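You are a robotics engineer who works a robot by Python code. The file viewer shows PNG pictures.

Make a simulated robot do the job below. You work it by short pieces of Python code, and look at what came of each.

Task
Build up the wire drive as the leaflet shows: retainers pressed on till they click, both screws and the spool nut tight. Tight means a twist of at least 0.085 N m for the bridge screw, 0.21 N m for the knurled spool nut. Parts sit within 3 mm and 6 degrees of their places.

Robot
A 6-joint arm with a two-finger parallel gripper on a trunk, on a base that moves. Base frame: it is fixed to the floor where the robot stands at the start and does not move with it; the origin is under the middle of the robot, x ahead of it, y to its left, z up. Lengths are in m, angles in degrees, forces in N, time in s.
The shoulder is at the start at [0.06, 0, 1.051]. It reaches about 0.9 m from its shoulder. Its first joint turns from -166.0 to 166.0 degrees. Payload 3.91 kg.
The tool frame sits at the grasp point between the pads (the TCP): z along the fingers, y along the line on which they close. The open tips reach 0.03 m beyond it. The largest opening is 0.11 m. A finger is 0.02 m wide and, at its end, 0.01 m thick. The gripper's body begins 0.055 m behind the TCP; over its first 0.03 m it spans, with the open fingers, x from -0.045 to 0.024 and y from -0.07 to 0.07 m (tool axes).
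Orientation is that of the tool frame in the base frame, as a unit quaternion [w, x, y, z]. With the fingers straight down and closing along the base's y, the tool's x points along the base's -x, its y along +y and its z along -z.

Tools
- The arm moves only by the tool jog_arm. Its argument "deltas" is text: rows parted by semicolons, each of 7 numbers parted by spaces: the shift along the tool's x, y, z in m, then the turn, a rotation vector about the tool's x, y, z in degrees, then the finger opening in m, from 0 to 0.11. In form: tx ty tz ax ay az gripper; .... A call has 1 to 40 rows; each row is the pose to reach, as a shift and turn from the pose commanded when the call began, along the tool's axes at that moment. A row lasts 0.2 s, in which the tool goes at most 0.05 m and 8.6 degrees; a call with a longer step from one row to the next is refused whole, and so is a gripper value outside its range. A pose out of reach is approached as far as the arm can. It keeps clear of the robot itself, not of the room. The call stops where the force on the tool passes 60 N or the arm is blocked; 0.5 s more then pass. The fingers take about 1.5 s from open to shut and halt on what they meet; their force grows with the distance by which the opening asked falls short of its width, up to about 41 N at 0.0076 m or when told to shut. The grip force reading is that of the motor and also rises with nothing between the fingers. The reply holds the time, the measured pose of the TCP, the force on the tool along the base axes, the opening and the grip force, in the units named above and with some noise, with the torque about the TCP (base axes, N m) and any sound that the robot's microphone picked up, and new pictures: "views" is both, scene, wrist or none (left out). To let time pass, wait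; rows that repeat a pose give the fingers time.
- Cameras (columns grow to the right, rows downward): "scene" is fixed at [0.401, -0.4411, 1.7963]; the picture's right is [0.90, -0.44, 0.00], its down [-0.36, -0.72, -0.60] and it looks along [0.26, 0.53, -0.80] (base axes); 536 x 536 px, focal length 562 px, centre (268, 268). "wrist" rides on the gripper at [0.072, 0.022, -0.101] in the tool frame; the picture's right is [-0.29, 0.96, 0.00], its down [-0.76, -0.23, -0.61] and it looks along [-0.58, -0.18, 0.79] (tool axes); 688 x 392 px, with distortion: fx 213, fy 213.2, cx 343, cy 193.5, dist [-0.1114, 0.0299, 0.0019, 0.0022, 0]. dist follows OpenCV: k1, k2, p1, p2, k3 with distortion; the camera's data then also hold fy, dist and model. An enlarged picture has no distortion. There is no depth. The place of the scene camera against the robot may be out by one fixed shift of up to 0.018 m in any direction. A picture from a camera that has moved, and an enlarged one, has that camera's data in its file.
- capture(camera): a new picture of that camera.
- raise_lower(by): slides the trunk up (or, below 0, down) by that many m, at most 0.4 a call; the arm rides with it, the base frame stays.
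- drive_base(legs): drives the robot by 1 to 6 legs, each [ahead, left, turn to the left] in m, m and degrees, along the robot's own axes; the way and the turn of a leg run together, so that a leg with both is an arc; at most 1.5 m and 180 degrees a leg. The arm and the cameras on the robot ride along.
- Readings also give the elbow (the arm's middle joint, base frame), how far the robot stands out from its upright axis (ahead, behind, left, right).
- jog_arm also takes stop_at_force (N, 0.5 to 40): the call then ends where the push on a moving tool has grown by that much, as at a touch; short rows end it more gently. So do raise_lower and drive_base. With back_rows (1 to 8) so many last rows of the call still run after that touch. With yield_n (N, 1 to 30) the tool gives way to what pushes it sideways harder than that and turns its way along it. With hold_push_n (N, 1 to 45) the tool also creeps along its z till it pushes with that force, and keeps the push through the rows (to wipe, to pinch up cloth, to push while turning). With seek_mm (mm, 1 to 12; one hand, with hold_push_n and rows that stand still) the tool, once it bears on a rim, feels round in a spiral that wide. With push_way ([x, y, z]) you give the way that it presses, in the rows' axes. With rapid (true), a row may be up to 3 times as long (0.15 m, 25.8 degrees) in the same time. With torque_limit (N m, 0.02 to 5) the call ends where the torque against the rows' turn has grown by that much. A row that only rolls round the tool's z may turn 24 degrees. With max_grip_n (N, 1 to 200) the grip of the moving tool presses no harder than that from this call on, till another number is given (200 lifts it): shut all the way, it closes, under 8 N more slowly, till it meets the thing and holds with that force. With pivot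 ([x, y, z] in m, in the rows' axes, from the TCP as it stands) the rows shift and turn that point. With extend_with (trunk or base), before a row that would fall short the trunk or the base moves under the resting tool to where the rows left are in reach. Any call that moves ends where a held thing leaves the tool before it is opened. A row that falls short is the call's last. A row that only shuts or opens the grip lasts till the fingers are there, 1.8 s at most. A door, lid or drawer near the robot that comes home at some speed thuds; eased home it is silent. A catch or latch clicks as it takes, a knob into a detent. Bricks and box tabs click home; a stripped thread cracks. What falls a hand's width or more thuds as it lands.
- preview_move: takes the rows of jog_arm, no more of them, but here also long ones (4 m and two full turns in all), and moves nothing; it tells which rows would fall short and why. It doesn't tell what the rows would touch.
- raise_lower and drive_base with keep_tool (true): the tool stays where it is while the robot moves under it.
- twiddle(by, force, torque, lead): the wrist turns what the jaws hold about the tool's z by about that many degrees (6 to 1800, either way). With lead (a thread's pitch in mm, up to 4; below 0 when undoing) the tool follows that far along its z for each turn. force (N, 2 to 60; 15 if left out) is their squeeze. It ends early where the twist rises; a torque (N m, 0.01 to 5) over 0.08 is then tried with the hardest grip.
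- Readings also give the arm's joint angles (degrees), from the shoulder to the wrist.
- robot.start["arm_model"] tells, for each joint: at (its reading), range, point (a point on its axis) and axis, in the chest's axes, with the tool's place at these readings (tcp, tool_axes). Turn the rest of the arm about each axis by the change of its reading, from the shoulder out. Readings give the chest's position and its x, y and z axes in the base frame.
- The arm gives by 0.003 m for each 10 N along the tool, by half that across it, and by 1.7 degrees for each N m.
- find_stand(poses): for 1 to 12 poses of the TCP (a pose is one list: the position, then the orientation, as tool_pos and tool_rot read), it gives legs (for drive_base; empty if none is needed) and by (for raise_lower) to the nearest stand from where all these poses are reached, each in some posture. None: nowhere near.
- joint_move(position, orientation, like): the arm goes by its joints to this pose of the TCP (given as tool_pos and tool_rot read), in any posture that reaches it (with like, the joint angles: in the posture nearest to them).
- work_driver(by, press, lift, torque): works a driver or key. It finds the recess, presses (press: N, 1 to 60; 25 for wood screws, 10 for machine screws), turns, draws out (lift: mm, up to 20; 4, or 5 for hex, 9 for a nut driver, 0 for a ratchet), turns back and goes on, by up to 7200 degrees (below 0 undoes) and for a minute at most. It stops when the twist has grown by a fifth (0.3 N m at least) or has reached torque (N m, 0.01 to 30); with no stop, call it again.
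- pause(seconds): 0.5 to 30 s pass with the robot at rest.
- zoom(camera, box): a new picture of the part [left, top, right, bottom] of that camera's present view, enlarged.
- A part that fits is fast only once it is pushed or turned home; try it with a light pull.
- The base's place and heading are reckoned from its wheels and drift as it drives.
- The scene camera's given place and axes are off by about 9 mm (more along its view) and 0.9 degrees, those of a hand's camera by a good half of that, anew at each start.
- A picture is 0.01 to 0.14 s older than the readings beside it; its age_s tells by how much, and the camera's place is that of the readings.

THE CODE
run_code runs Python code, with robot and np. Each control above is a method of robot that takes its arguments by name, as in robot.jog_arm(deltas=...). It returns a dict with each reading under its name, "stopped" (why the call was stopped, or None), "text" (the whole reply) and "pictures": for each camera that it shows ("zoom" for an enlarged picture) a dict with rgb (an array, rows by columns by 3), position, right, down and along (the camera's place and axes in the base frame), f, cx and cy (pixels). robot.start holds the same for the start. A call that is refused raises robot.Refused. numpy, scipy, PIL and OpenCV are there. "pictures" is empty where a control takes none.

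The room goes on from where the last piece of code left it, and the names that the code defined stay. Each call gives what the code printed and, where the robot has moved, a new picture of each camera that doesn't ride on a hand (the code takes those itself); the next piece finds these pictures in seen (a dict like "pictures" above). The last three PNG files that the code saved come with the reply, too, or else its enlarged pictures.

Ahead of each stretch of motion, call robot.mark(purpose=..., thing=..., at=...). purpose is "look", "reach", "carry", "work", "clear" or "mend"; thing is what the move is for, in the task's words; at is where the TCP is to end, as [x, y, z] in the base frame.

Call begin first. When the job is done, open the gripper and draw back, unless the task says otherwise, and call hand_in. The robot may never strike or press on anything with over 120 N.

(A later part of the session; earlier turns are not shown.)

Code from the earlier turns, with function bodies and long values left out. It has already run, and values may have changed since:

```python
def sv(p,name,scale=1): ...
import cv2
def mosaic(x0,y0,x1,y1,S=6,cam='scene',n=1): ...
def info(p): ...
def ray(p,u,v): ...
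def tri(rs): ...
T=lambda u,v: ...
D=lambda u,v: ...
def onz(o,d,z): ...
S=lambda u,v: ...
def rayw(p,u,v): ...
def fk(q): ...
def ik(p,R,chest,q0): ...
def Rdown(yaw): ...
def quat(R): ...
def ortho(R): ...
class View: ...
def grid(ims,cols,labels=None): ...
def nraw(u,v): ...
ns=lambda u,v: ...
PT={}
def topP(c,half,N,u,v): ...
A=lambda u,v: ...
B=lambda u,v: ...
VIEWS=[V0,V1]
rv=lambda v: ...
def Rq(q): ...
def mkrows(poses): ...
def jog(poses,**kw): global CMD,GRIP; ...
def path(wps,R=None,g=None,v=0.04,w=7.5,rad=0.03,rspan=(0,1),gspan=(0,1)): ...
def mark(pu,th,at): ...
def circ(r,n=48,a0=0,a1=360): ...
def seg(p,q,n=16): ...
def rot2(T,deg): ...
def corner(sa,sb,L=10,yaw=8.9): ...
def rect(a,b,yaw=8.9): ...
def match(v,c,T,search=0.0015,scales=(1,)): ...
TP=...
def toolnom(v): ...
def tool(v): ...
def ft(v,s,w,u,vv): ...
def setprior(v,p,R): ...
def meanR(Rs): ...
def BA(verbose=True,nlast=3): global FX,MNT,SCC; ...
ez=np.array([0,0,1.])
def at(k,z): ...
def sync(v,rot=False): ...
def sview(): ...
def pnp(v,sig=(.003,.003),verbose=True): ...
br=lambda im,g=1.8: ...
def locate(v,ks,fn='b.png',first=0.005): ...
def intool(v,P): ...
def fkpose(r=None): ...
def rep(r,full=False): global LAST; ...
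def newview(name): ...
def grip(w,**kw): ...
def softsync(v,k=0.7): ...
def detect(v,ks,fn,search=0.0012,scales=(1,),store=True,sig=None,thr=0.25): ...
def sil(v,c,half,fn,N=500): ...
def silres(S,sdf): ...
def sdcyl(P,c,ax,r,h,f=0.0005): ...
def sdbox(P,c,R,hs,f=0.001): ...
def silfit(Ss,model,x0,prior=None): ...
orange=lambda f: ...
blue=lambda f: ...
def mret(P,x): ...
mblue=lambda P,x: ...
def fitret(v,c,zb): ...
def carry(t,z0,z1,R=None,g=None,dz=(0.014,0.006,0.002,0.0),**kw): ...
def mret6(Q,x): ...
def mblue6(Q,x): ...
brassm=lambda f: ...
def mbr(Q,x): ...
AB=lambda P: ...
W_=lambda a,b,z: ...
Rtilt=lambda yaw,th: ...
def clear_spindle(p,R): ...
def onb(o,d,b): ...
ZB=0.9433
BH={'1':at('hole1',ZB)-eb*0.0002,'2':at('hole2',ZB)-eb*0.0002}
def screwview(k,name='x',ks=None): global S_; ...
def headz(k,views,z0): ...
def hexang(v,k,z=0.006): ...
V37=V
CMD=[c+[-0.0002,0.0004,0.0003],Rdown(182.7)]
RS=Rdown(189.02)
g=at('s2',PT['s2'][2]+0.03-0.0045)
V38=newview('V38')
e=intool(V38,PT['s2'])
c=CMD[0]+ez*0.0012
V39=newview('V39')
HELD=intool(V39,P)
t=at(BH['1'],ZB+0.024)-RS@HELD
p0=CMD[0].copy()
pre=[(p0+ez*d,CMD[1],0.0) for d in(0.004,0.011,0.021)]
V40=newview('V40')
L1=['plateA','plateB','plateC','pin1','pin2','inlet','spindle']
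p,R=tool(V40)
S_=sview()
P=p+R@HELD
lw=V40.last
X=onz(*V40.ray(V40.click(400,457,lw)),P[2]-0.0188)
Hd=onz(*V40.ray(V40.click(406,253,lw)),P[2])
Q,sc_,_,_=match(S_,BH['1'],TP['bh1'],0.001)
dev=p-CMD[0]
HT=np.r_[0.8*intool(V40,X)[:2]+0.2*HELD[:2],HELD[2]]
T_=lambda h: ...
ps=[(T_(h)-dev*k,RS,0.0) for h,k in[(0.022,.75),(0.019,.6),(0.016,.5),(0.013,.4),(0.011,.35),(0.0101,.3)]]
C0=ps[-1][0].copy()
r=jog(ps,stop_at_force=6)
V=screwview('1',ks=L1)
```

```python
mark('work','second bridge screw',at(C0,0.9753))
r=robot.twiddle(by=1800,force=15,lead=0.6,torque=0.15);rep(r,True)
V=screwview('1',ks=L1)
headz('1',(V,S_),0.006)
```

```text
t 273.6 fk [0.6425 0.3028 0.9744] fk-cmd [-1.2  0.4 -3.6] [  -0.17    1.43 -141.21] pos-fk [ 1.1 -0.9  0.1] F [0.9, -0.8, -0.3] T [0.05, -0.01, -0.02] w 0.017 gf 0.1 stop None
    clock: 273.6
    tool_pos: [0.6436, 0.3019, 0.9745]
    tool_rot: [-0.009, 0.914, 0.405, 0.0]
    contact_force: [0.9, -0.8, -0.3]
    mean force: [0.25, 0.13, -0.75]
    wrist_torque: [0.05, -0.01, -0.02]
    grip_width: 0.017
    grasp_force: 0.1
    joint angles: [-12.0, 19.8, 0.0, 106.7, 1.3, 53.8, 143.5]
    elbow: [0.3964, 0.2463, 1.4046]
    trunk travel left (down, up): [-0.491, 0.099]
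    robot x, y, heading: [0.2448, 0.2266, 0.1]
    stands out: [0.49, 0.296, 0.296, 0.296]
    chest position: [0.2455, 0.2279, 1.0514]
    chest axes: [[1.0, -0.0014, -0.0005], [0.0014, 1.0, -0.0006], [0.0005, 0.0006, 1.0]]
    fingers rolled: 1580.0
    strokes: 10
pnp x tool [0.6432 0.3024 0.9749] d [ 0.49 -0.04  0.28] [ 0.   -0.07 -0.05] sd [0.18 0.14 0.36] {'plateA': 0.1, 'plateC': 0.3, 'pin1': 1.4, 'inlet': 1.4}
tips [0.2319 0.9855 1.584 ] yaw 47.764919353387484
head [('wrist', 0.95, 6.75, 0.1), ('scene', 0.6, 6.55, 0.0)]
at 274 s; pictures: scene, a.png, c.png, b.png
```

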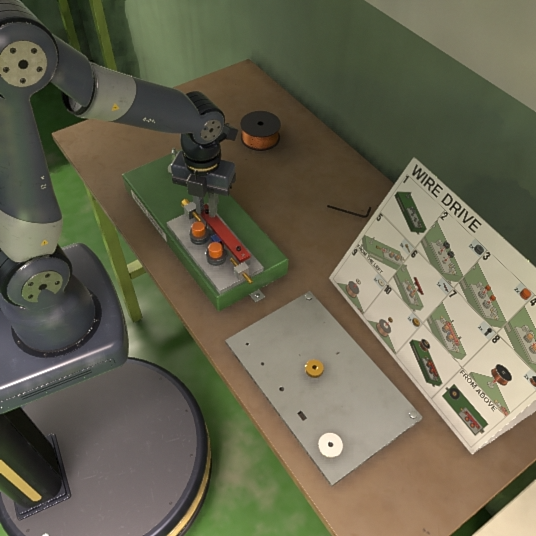

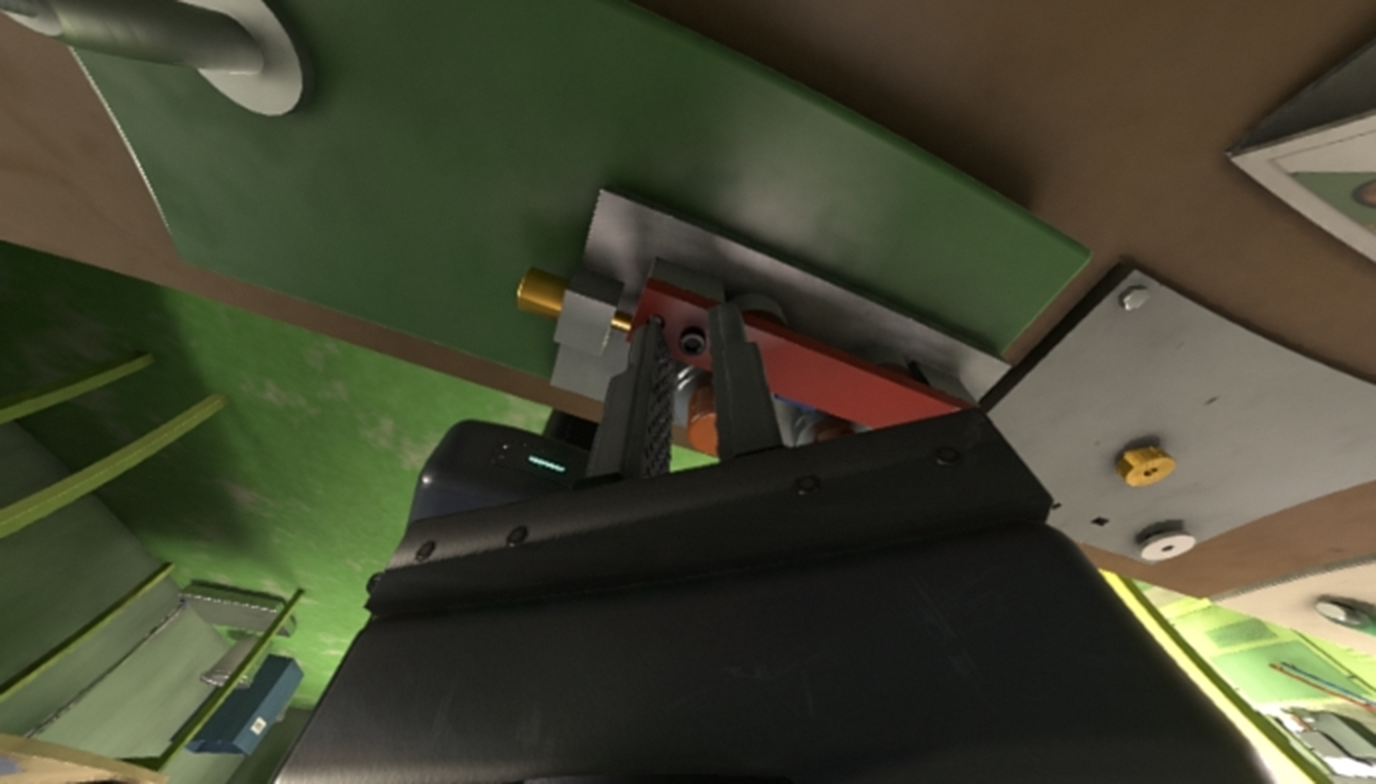

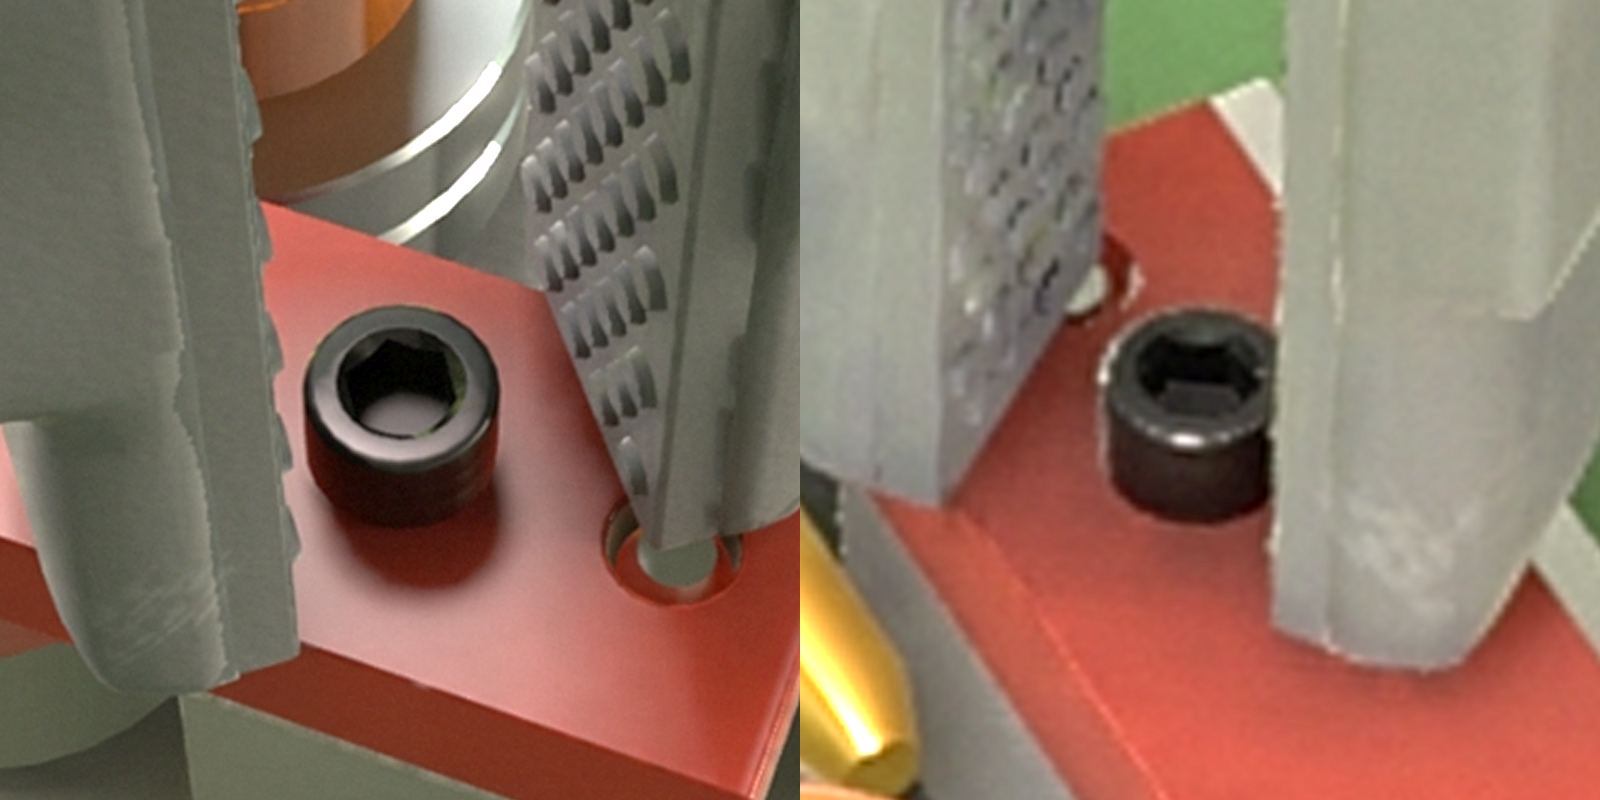

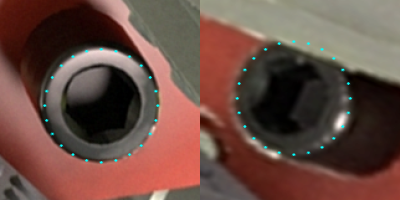

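```python
p,R=tool(V);CMD=[0.5*p+0.5*np.array([0.6433,0.3022,0.9754]),R];GRIP=0.017
c=at(BH['1'],ZB+0.0323)
R1=Rdown(53.5)
ps=[(c,R1,0.017)]+[(c,Rdown(y),0.017) for y in np.linspace(53.5,209,8)[1:]]
r=jog(ps)
r=robot.twiddle(by=480,force=15,lead=0.1,torque=0.15);rep(r,True)
V=screwview('1',ks=L1)
headz('1',(V,S_),0.006)
```

```text
t 275.8 fk [0.6429 0.3033 0.9756] fk-cmd [-0.   1.4 -0. ] [-0.13 -0.06  0.19] pos-fk [ 0.8 -0.1  0.3] F [-1.0, -0.3, 0.5] T [0.02, -0.01, -0.01] w 0.017 gf 0.0 stop None
t 313.7 fk [0.6427 0.3021 0.9745] fk-cmd [-0.2  0.1 -1.1] [ -0.66   0.34 -75.41] pos-fk [ 1.5 -0.2 -0.5] F [-0.1, 1.0, -0.4] T [0.02, -0.03, 0.03] w 0.0165 gf 0.0 stop it turns too hard, or the strokes slip, at about 0.12 N m
    clock: 313.7
    tool_pos: [0.6442, 0.3019, 0.974]
    tool_rot: [-0.005, 0.396, 0.918, -0.006]
    contact_force: [-0.1, 1.0, -0.4]
    mean force: [0.22, 0.55, 0.3]
    wrist_torque: [0.02, -0.03, 0.03]
    grip_width: 0.0165
    grasp_force: 0.0
    joint angles: [-12.6, 20.0, 0.0, 106.4, -0.2, 54.3, 59.2]
    elbow: [0.3993, 0.2475, 1.403]
    trunk travel left (down, up): [-0.491, 0.099]
    robot x, y, heading: [0.2448, 0.2266, 0.1]
    stands out: [0.457, 0.296, 0.296, 0.296]
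    chest position: [0.2454, 0.2279, 1.0514]
    chest axes: [[1.0, -0.0014, -0.0004], [0.0014, 1.0, -0.0006], [0.0004, 0.0006, 1.0]]
    fingers rolled: 425.0
    strokes: 9
    stopped: it turns too hard, or the strokes slip, at about 0.12 N m
pnp x tool [0.6431 0.3022 0.9748] d [0.19 0.16 0.24] [0.09 0.04 0.  ] sd [0.13 0.08 0.19] {'plateA': 0.4, 'plateB': 0.3, 'plateC': 0.3, 'pin1': 0.3, 'inlet': 0.7}
tips [-0.1631  0.1435  1.469 ] yaw 133.51155912544948
head [('wrist', 0.57, 5.71, 0.1), ('scene', 0.18, 6.91, 0.0)]
at 314 s; pictures: scene, a.png, c.png, b.png
```

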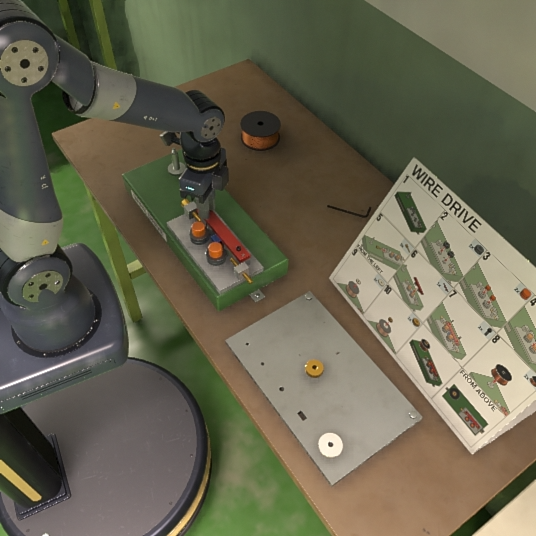

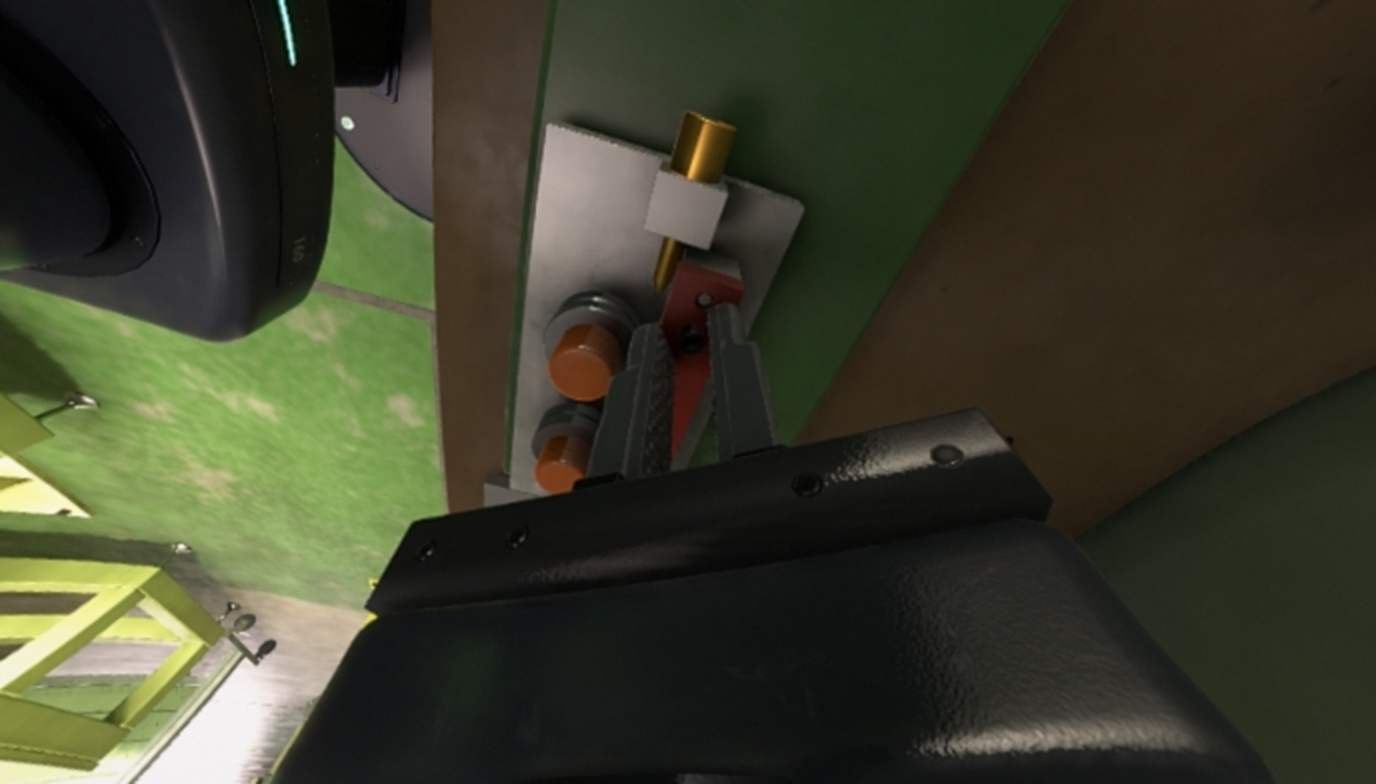

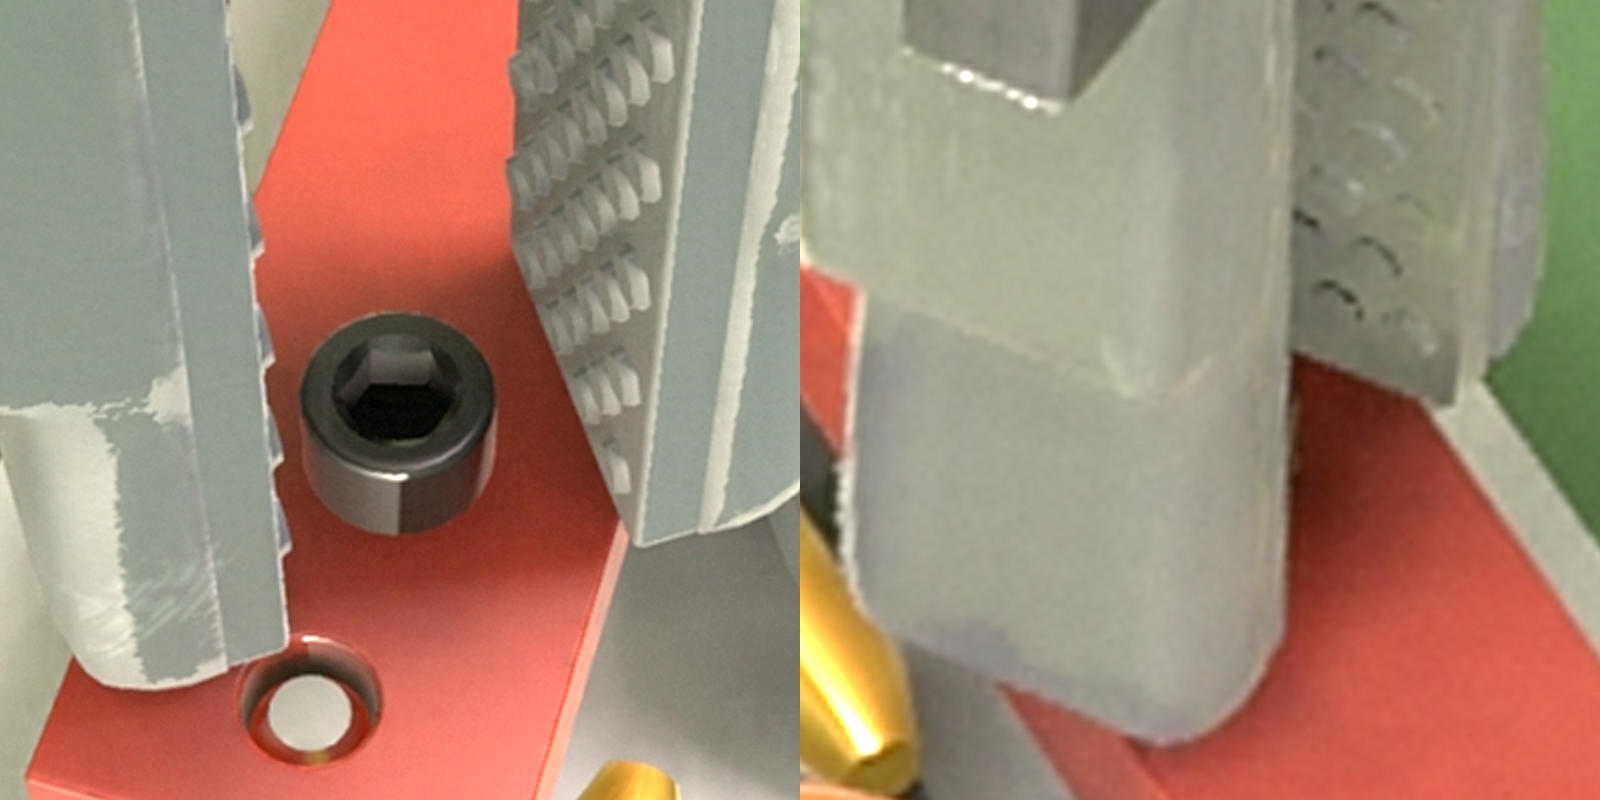

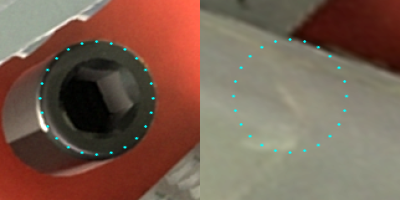

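```python
h0=hexang(V,'1')
p,R=tool(V);CMD=[0.5*p+0.5*c,R];GRIP=0.0165
c=at(BH['1'],ZB+0.0322)
r=jog([(c,Rdown(133.5),0.0165),(c,Rdown(133.5),0.0)],max_grip_n=200)
r=jog([(c,Rdown(133.5-a),0.0) for a in np.arange(1,11)*1.0],torque_limit=0.2)
if r['stopped']: CMD=[c,Rdown(np.degrees(np.arctan2(*fkpose()[1][1::-1,0])))]
V=screwview('1',ks=L1)
sv(grid([h0,hexang(V,'1')],2),'b.png')
```

```text
t 314.4 fk [0.6433 0.3019 0.9757] fk-cmd [ 0.4 -0.1  0.2] [-0.01 -0.23  0.13] pos-fk [ 1.  -0.1 -1.2] F [1.3, 1.9, 0.5] T [0.02, 0.01, 0.07] w 0.0082 gf 40.6 stop None
t 317.9 fk [0.6427 0.3024 0.9751] fk-cmd [-0.3  0.5 -0.4] [-0.21 -0.07  0.35] pos-fk [ 1.6 -0.6 -0.6] F [-0.5, -2.7, 1.2] T [-0.07, 0.06, 0.16] w 0.0083 gf 41.2 stop None
pnp x tool [0.6432 0.3022 0.9754] d [ 0.09 -0.05  0.18] [-0.04  0.06  0.02] sd [0.13 0.17 0.28] {'plateA': 0.3, 'plateC': 0.2, 'pin1': 0.3, 'inlet': 0.8}
tips [0.3083 0.0951 2.1191] yaw 123.88047704910497
at 318 s; pictures: scene, a.png, c.png, b.png
```

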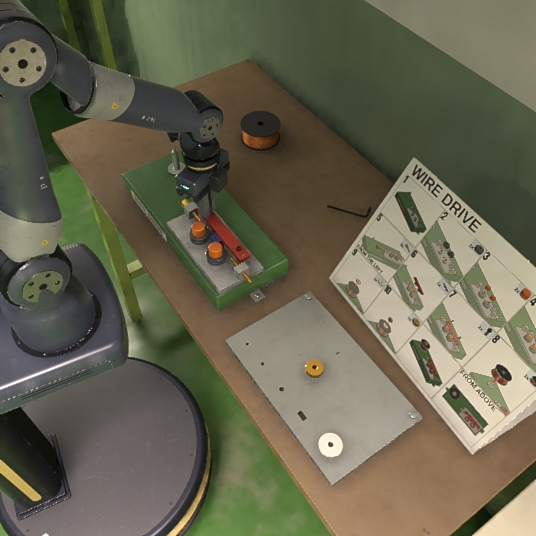

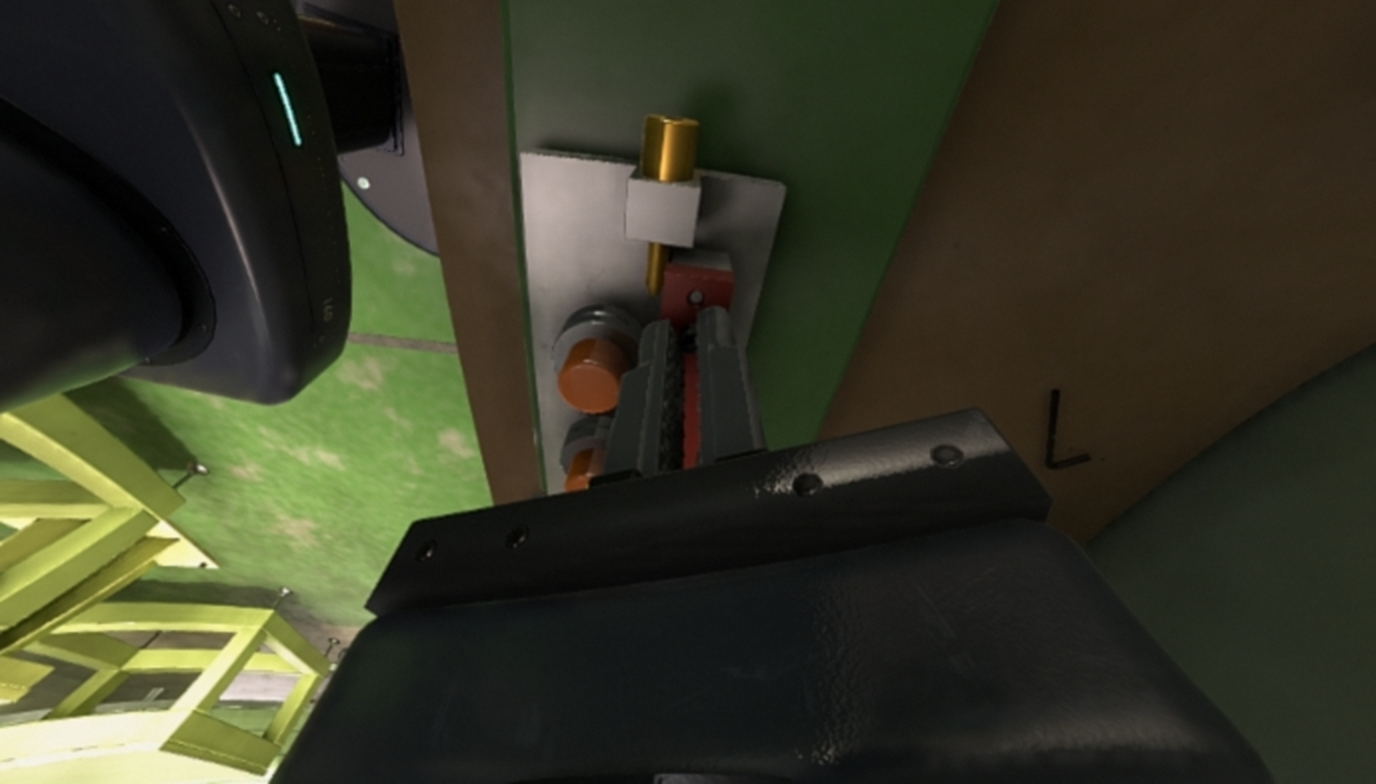

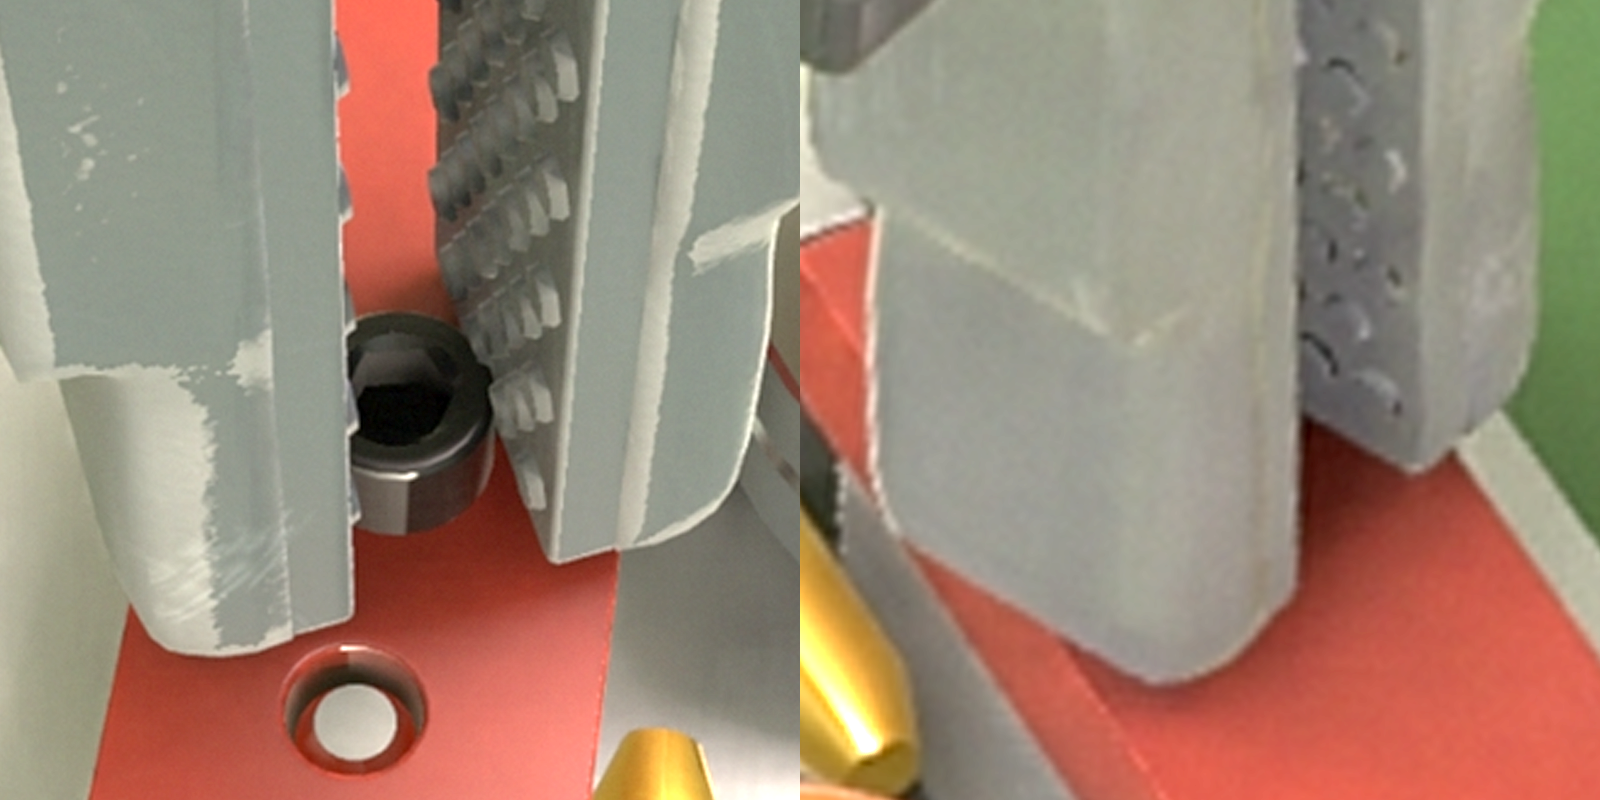

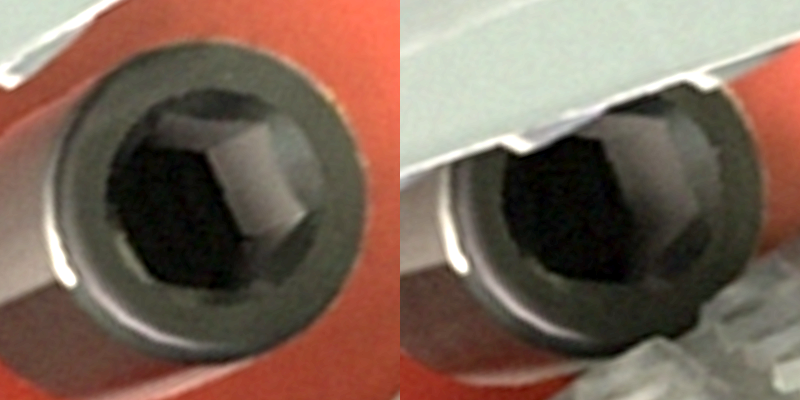

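```python
mark('clear','second bridge screw',CMD[0]);r=grip(0.022)
RS=Rdown(170)
g=at('spool',0.936);mark('reach','spool',at('spool',0.889))
ps=path([at(CMD[0],1.02),at(g,0.975)-[0.008,0.006,0],g+0.008*ez],RS,0.11,rad=0.03,v=0.04,rspan=(.1,.9),gspan=(.05,1))+[(g,RS,0.11)]
print(robot.preview_move(deltas=mkrows(ps))['text'])
r=jog(ps)
V41=newview('V41');sv(V41.raw,'a.png',2);print(r['joint angles'],r['trunk travel left (down, up)'])
locate(V41,['spool']);e=intool(V41,PT['spool']);print(e*1000)
S_=sview();sv(br(S_.look(PT['spool']-0.01*ez,0.085,900),1.5),'c.png')
```

```text
t 318.5 fk [0.6431 0.3028 0.9744] fk-cmd [ 0.1  0.9 -1.1] [-0.31  0.   -0.09] pos-fk [ 0.8 -0.1  1.3] F [-0.9, -0.5, 1.0] T [-0.01, 0.0, -0.01] w 0.0216 gf 0.1 stop None
    mean force: [-0.16, -0.8, 0.84]
every row is in reach
t 322.4 fk [0.8851 0.566  0.9375] fk-cmd [-1.1 -0.2  1.5] [-0.14 -0.12  0.08] pos-fk [ 1.9 -0.  -1.1] F [0.0, -0.1, 0.0] T [-0.04, -0.02, -0.01] w 0.1101 gf 0.1 stop None
[-30.3, 72.6, 0.0, 20.1, -0.2, 87.3, 40.3] [-0.491, 0.099]
pnp V41 tool [0.8851 0.5661 0.9369] d [-0.7  -0.12 -0.31] [-0.  0. -0.] sd [1.29 0.65 2.64] {'spool': 0.0}
[-0.9694  0.4303 42.5304]
at 322 s; pictures: scene, a.png, b.png, c.png
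```

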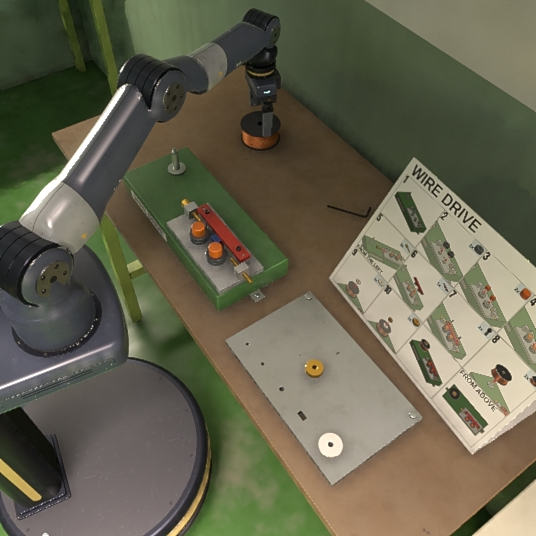

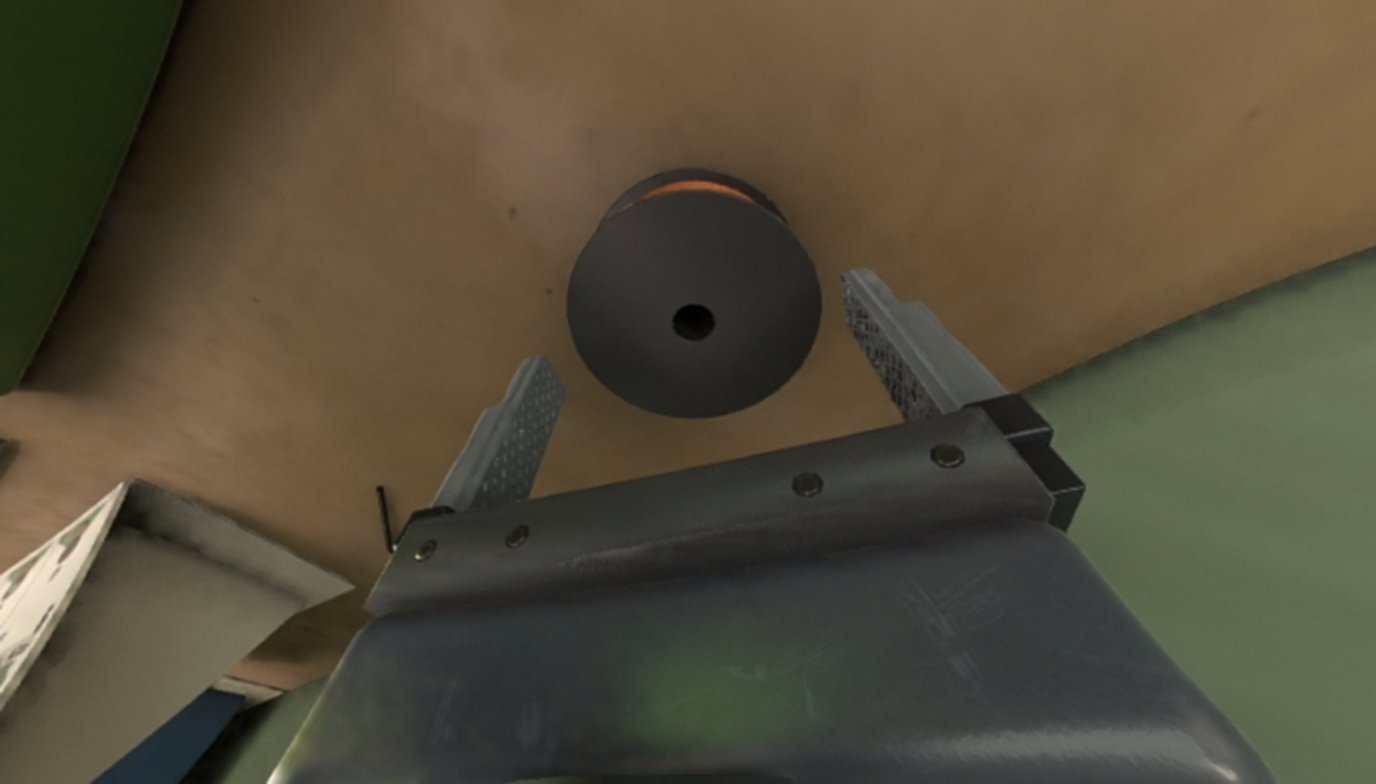

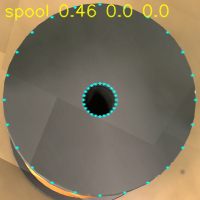

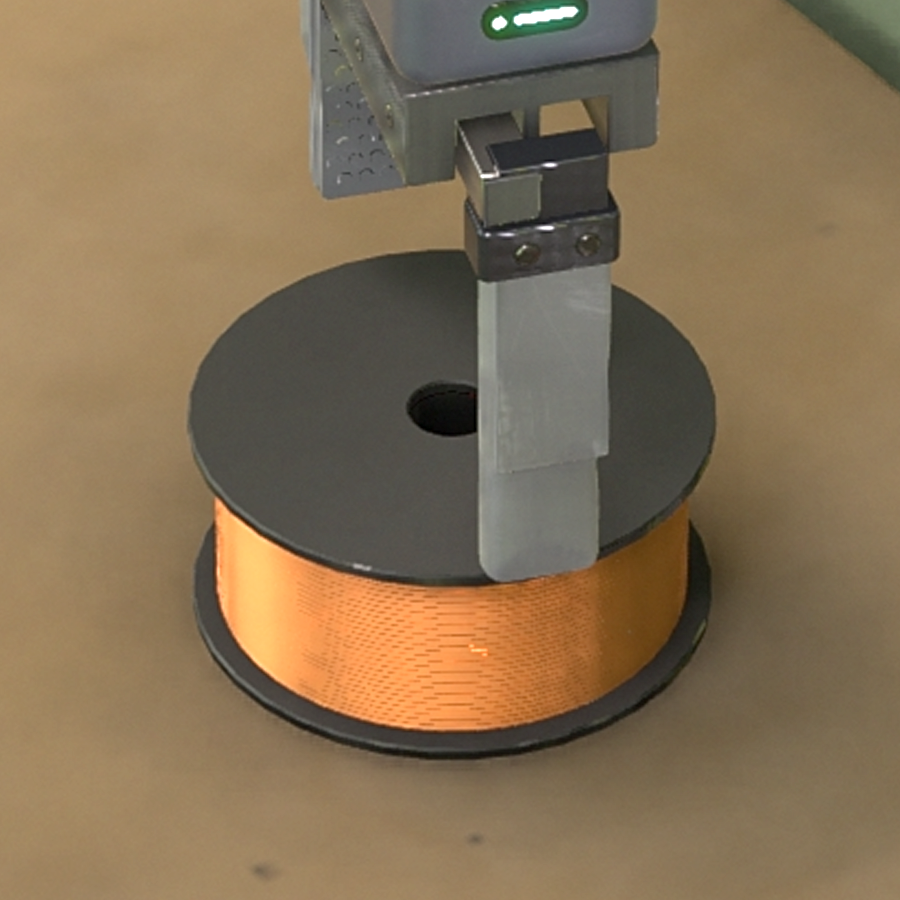

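```python
g=at('spool',0.8865)
r=jog(path([g],v=0.014))
V42=newview('V42');locate(V42,['spool']);e=intool(V42,PT['spool']);print(e*1000)
if np.abs(e[:2]).max()<0.0028 and 'spool' in V42.obs:
    r=grip(0.0,max_grip_n=41)
V43=newview('V43');sv(V43.raw,'a.png',2)
P,sc_,s,o=match(V43,PT['spool'],TP['spool'],0.004,np.arange(.98,1.025,.005));print(sc_,s);HELD=intool(V43,P);print(HELD*1000);sv(o,'b.png',2)
```

```text
t 324.0 fk [0.8852 0.5661 0.8861] fk-cmd [-1.  -0.1 -0.4] [-0.14 -0.12  0.1 ] pos-fk [ 2.1  0.  -1.1] F [0.4, -0.2, 0.5] T [0.01, -0.02, -0.03] w 0.1101 gf 0.1 stop None
pnp V42 tool [0.8853 0.5652 0.8858] d [-0.59 -1.02 -0.07] [ 0. -0. -0.] sd [1.72 0.83 2.32] {'spool': 0.0}
[-0.7649  1.11   -8.6066]
t 325.2 fk [0.8849 0.5659 0.8861] fk-cmd [-1.3 -0.3 -0.4] [-0.19 -0.03  0.1 ] pos-fk [ 2.1 -0.  -1.5] F [0.4, 0.0, -0.7] T [0.45, -0.17, 0.01] w 0.0976 gf 40.4 stop None
    mean force: [0.69, 0.06, 0.43]
0.3955093186158804 1.0150000000000001
[-0.592  -0.27   -8.6426]
at 325 s; pictures: scene, a.png, b.png
```

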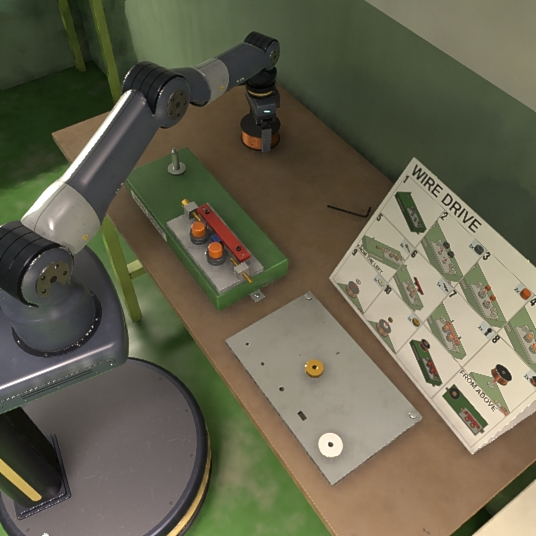

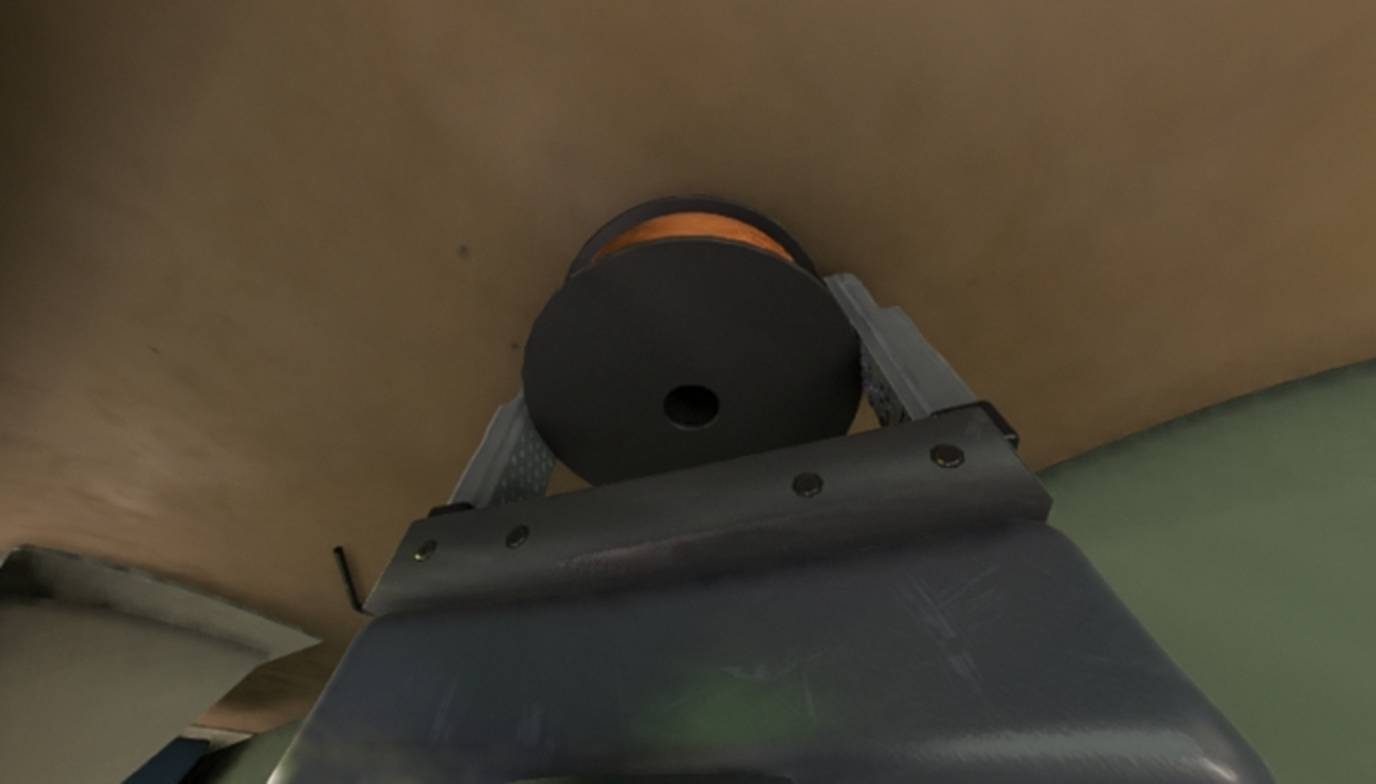

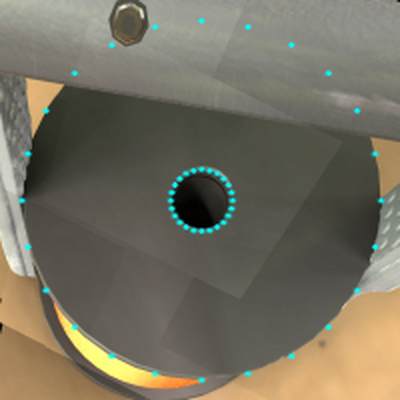

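```python
t=at('spindle',1.011)-RS@np.r_[HELD[:2],0]
mark('carry','spool',at(t,0.942))
p0=CMD[0].copy();pre=[(p0+ez*d,CMD[1],0.0) for d in(0.004,0.012)]
CMD[0]=p0+ez*0.012;ps=path([at(p0,0.96)-[0.008,0.004,0],[0.79,0.537,1.035],at(t,1.04),t+0.012*ez],RS,0.0,rad=0.04,v=0.032)+[(t+d*ez,RS,0.0) for d in(0.005,0.0015,0)];CMD[0]=p0
print(robot.preview_move(deltas=mkrows(pre+ps))['text'])
r=jog(pre+ps)
V44=newview('V44');sv(V44.raw,'a.png',2)
L2=['plateA','plateB','plateC','plateD','inlet','pin1']
locate(V44,L2)
p,R=tool(V44);S_=sview();P=p+R@HELD
ims=[];rs=[]
for v in(V44,S_):
    Q,sc_,s,o=match(v,P,TP['spool'],0.004,np.arange(.98,1.025,.005));print(sc_,s,(Q-PT['spindle'])*1000);rs.append(v.ray(v.n(Q)));ims.append(cv2.resize(o,(800,800)))
X,e=tri(rs);print((X-PT['spindle'])*1000,e,intool(V44,X)*1000)
sv(grid([br(v.look(P-0.03*ez,0.075,800),1.6) for v in(V44,S_)],2),'c.png')
```

```text
every row is in reach
t 329.0 fk [0.6402 0.49   1.0107] fk-cmd [-1.9 -1.5 -0.3] [-0.17  0.08  0.12] pos-fk [ 1.5  0.8 -0.3] F [0.0, 0.3, -10.0] T [-0.01, 0.02, -0.01] w 0.0976 gf 40.9 stop None
pnp V44 tool [0.6415 0.4894 1.0102] d [ 0.81 -0.85 -0.49] [ 0.11  0.04 -0.05] sd [0.31 0.31 0.49] {'plateA': 0.9, 'plateB': 0.4, 'plateC': 0.6, 'inlet': 2.7, 'pin1': 0.4}
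0.4175947925188129 1.01 [-0.4511 -1.9557 56.4425]
0.3644741521397497 1.0 [-0.1276  0.0237 56.4425]
[-0.7989 -1.5604 57.4939] [np.float64(0.4), np.float64(0.4)] [-0.1828  0.1805 -9.6945]
at 329 s; pictures: scene, a.png, b.png, c.png
```

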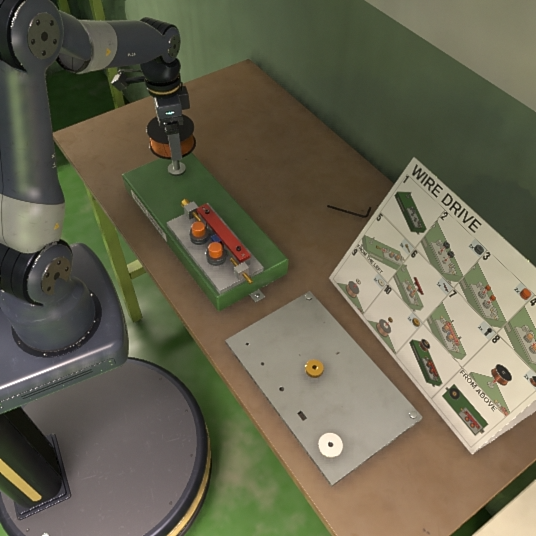

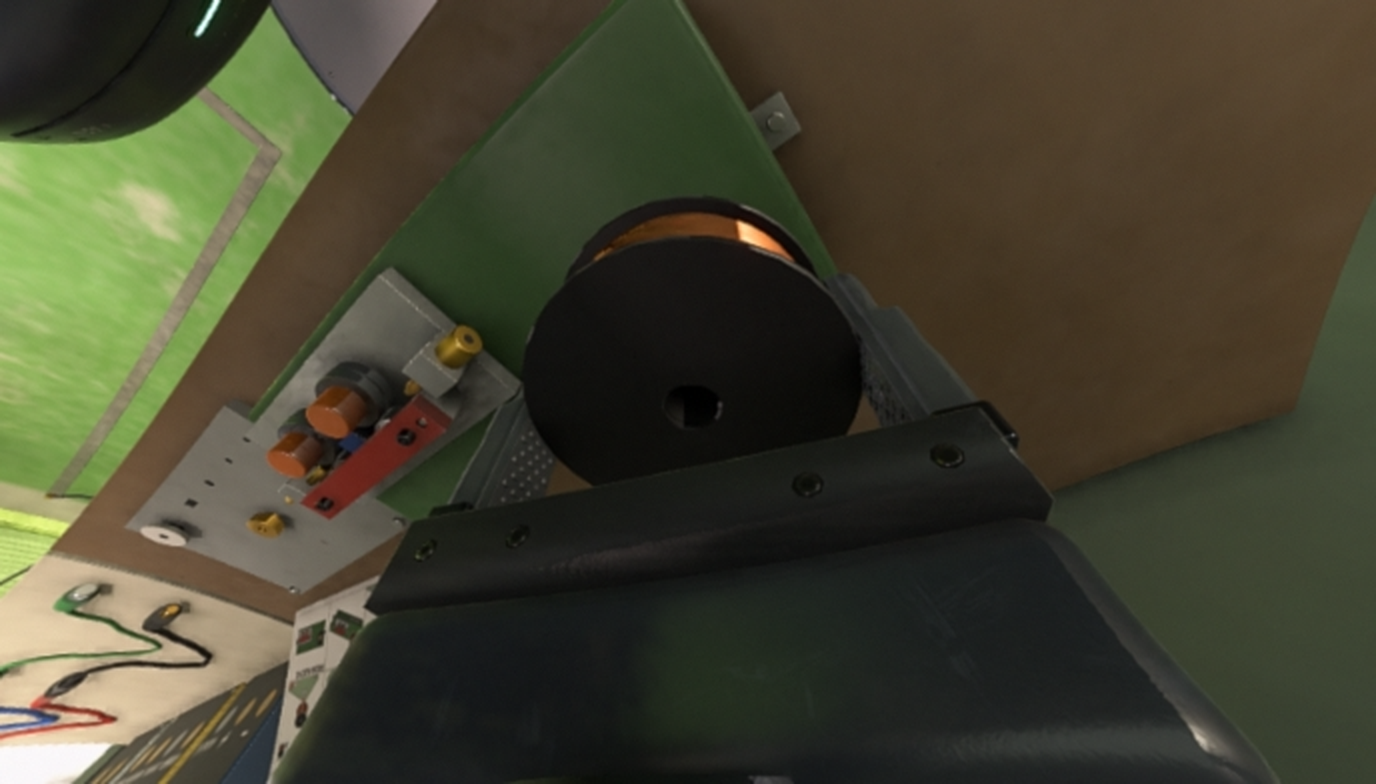

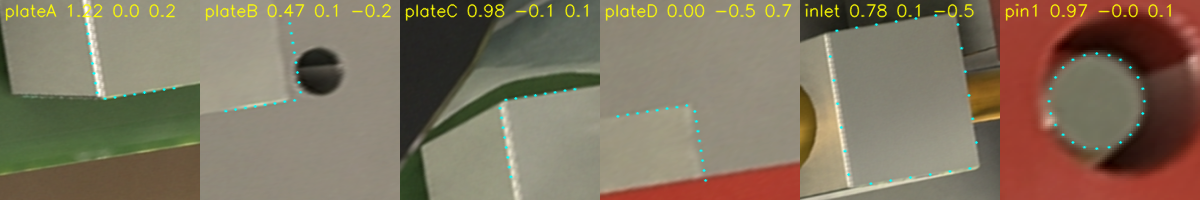

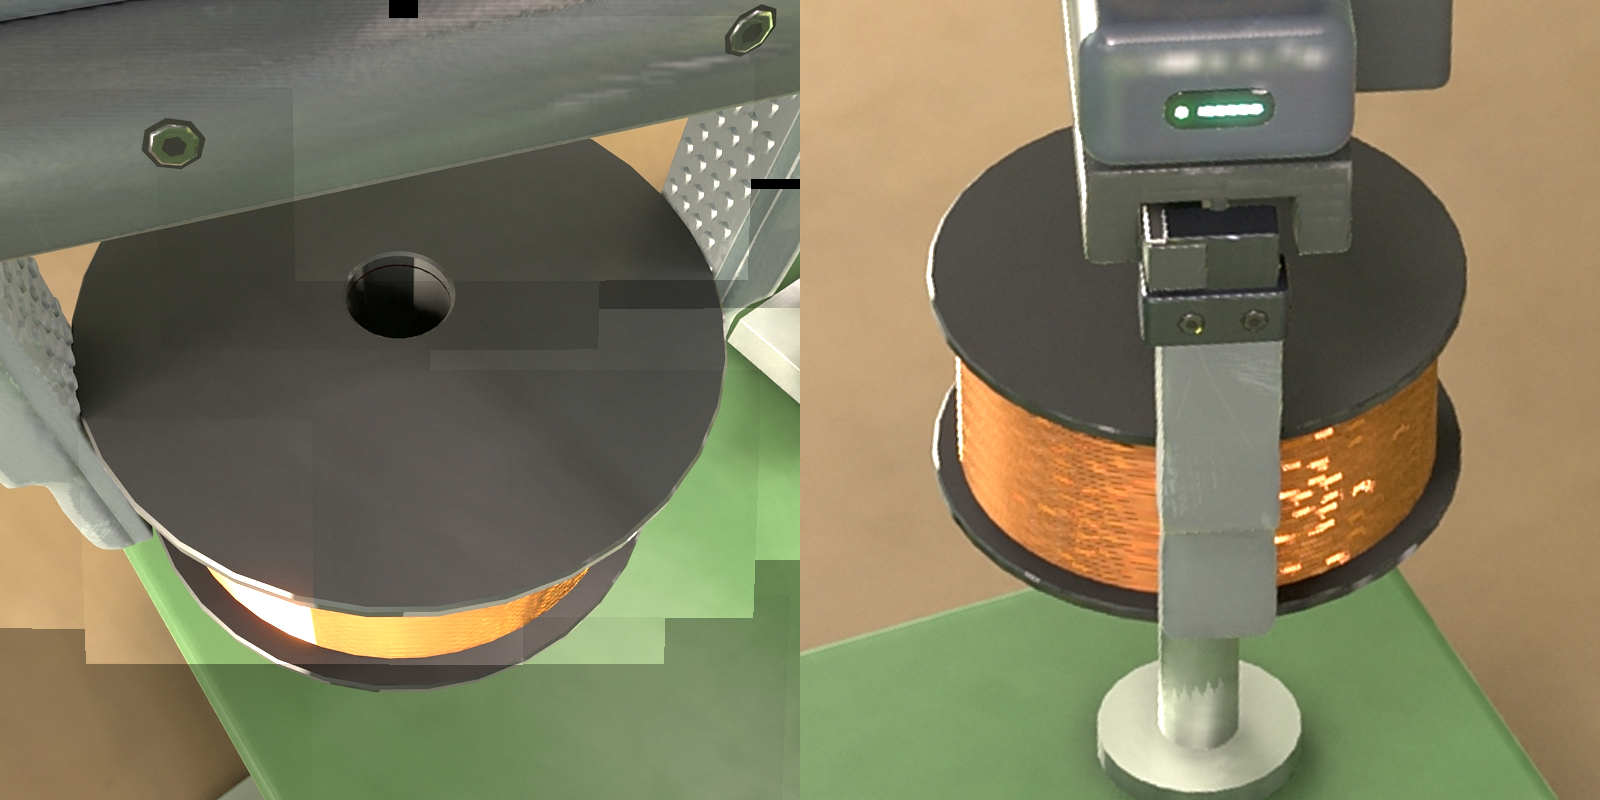

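```python
CMD[0]=CMD[0]+[-0.0005,-0.0004,0]
t=at('spindle',0.9395)-RS@np.array([-0.0003,-0.0001,0])
ps=path([at(t,1.003)+[0,0.0003,0],t],v=0.005,rad=0.003)
r=jog(ps,stop_at_force=12)
if r['stopped']: CMD[0]=at(t,fkpose()[0][2])
V45=newview('V45');sv(V45.raw,'a.png',2)
locate(V45,['plateA','inlet','pin1','spindle'])
S_=sview();sv(grid([br(V45.look(at('spindle',0.955),0.02,800),1.6),br(S_.look(at('spindle',0.93),0.075,800),1.6)],2),'c.png')
```

```text
t 332.7 fk [0.6416 0.4912 0.9419] fk-cmd [-0.7 -0.1  2.4] [ 0.03 -0.15  0.13] pos-fk [ 1.4  1.8 -0.6] F [-0.6, -0.5, -10.9] T [-0.03, 0.01, -0.01] w 0.0975 gf 40.3 stop None
pnp V45 tool [0.6422 0.4915 0.9409] d [ 0.26 -0.19 -0.97] [-0.1   0.1  -0.04] sd [0.33 0.23 0.42] {'plateA': 2.1, 'inlet': 1.8, 'pin1': 1.0, 'spindle': 0.2}
at 333 s; pictures: scene, a.png, b.png, c.png
```

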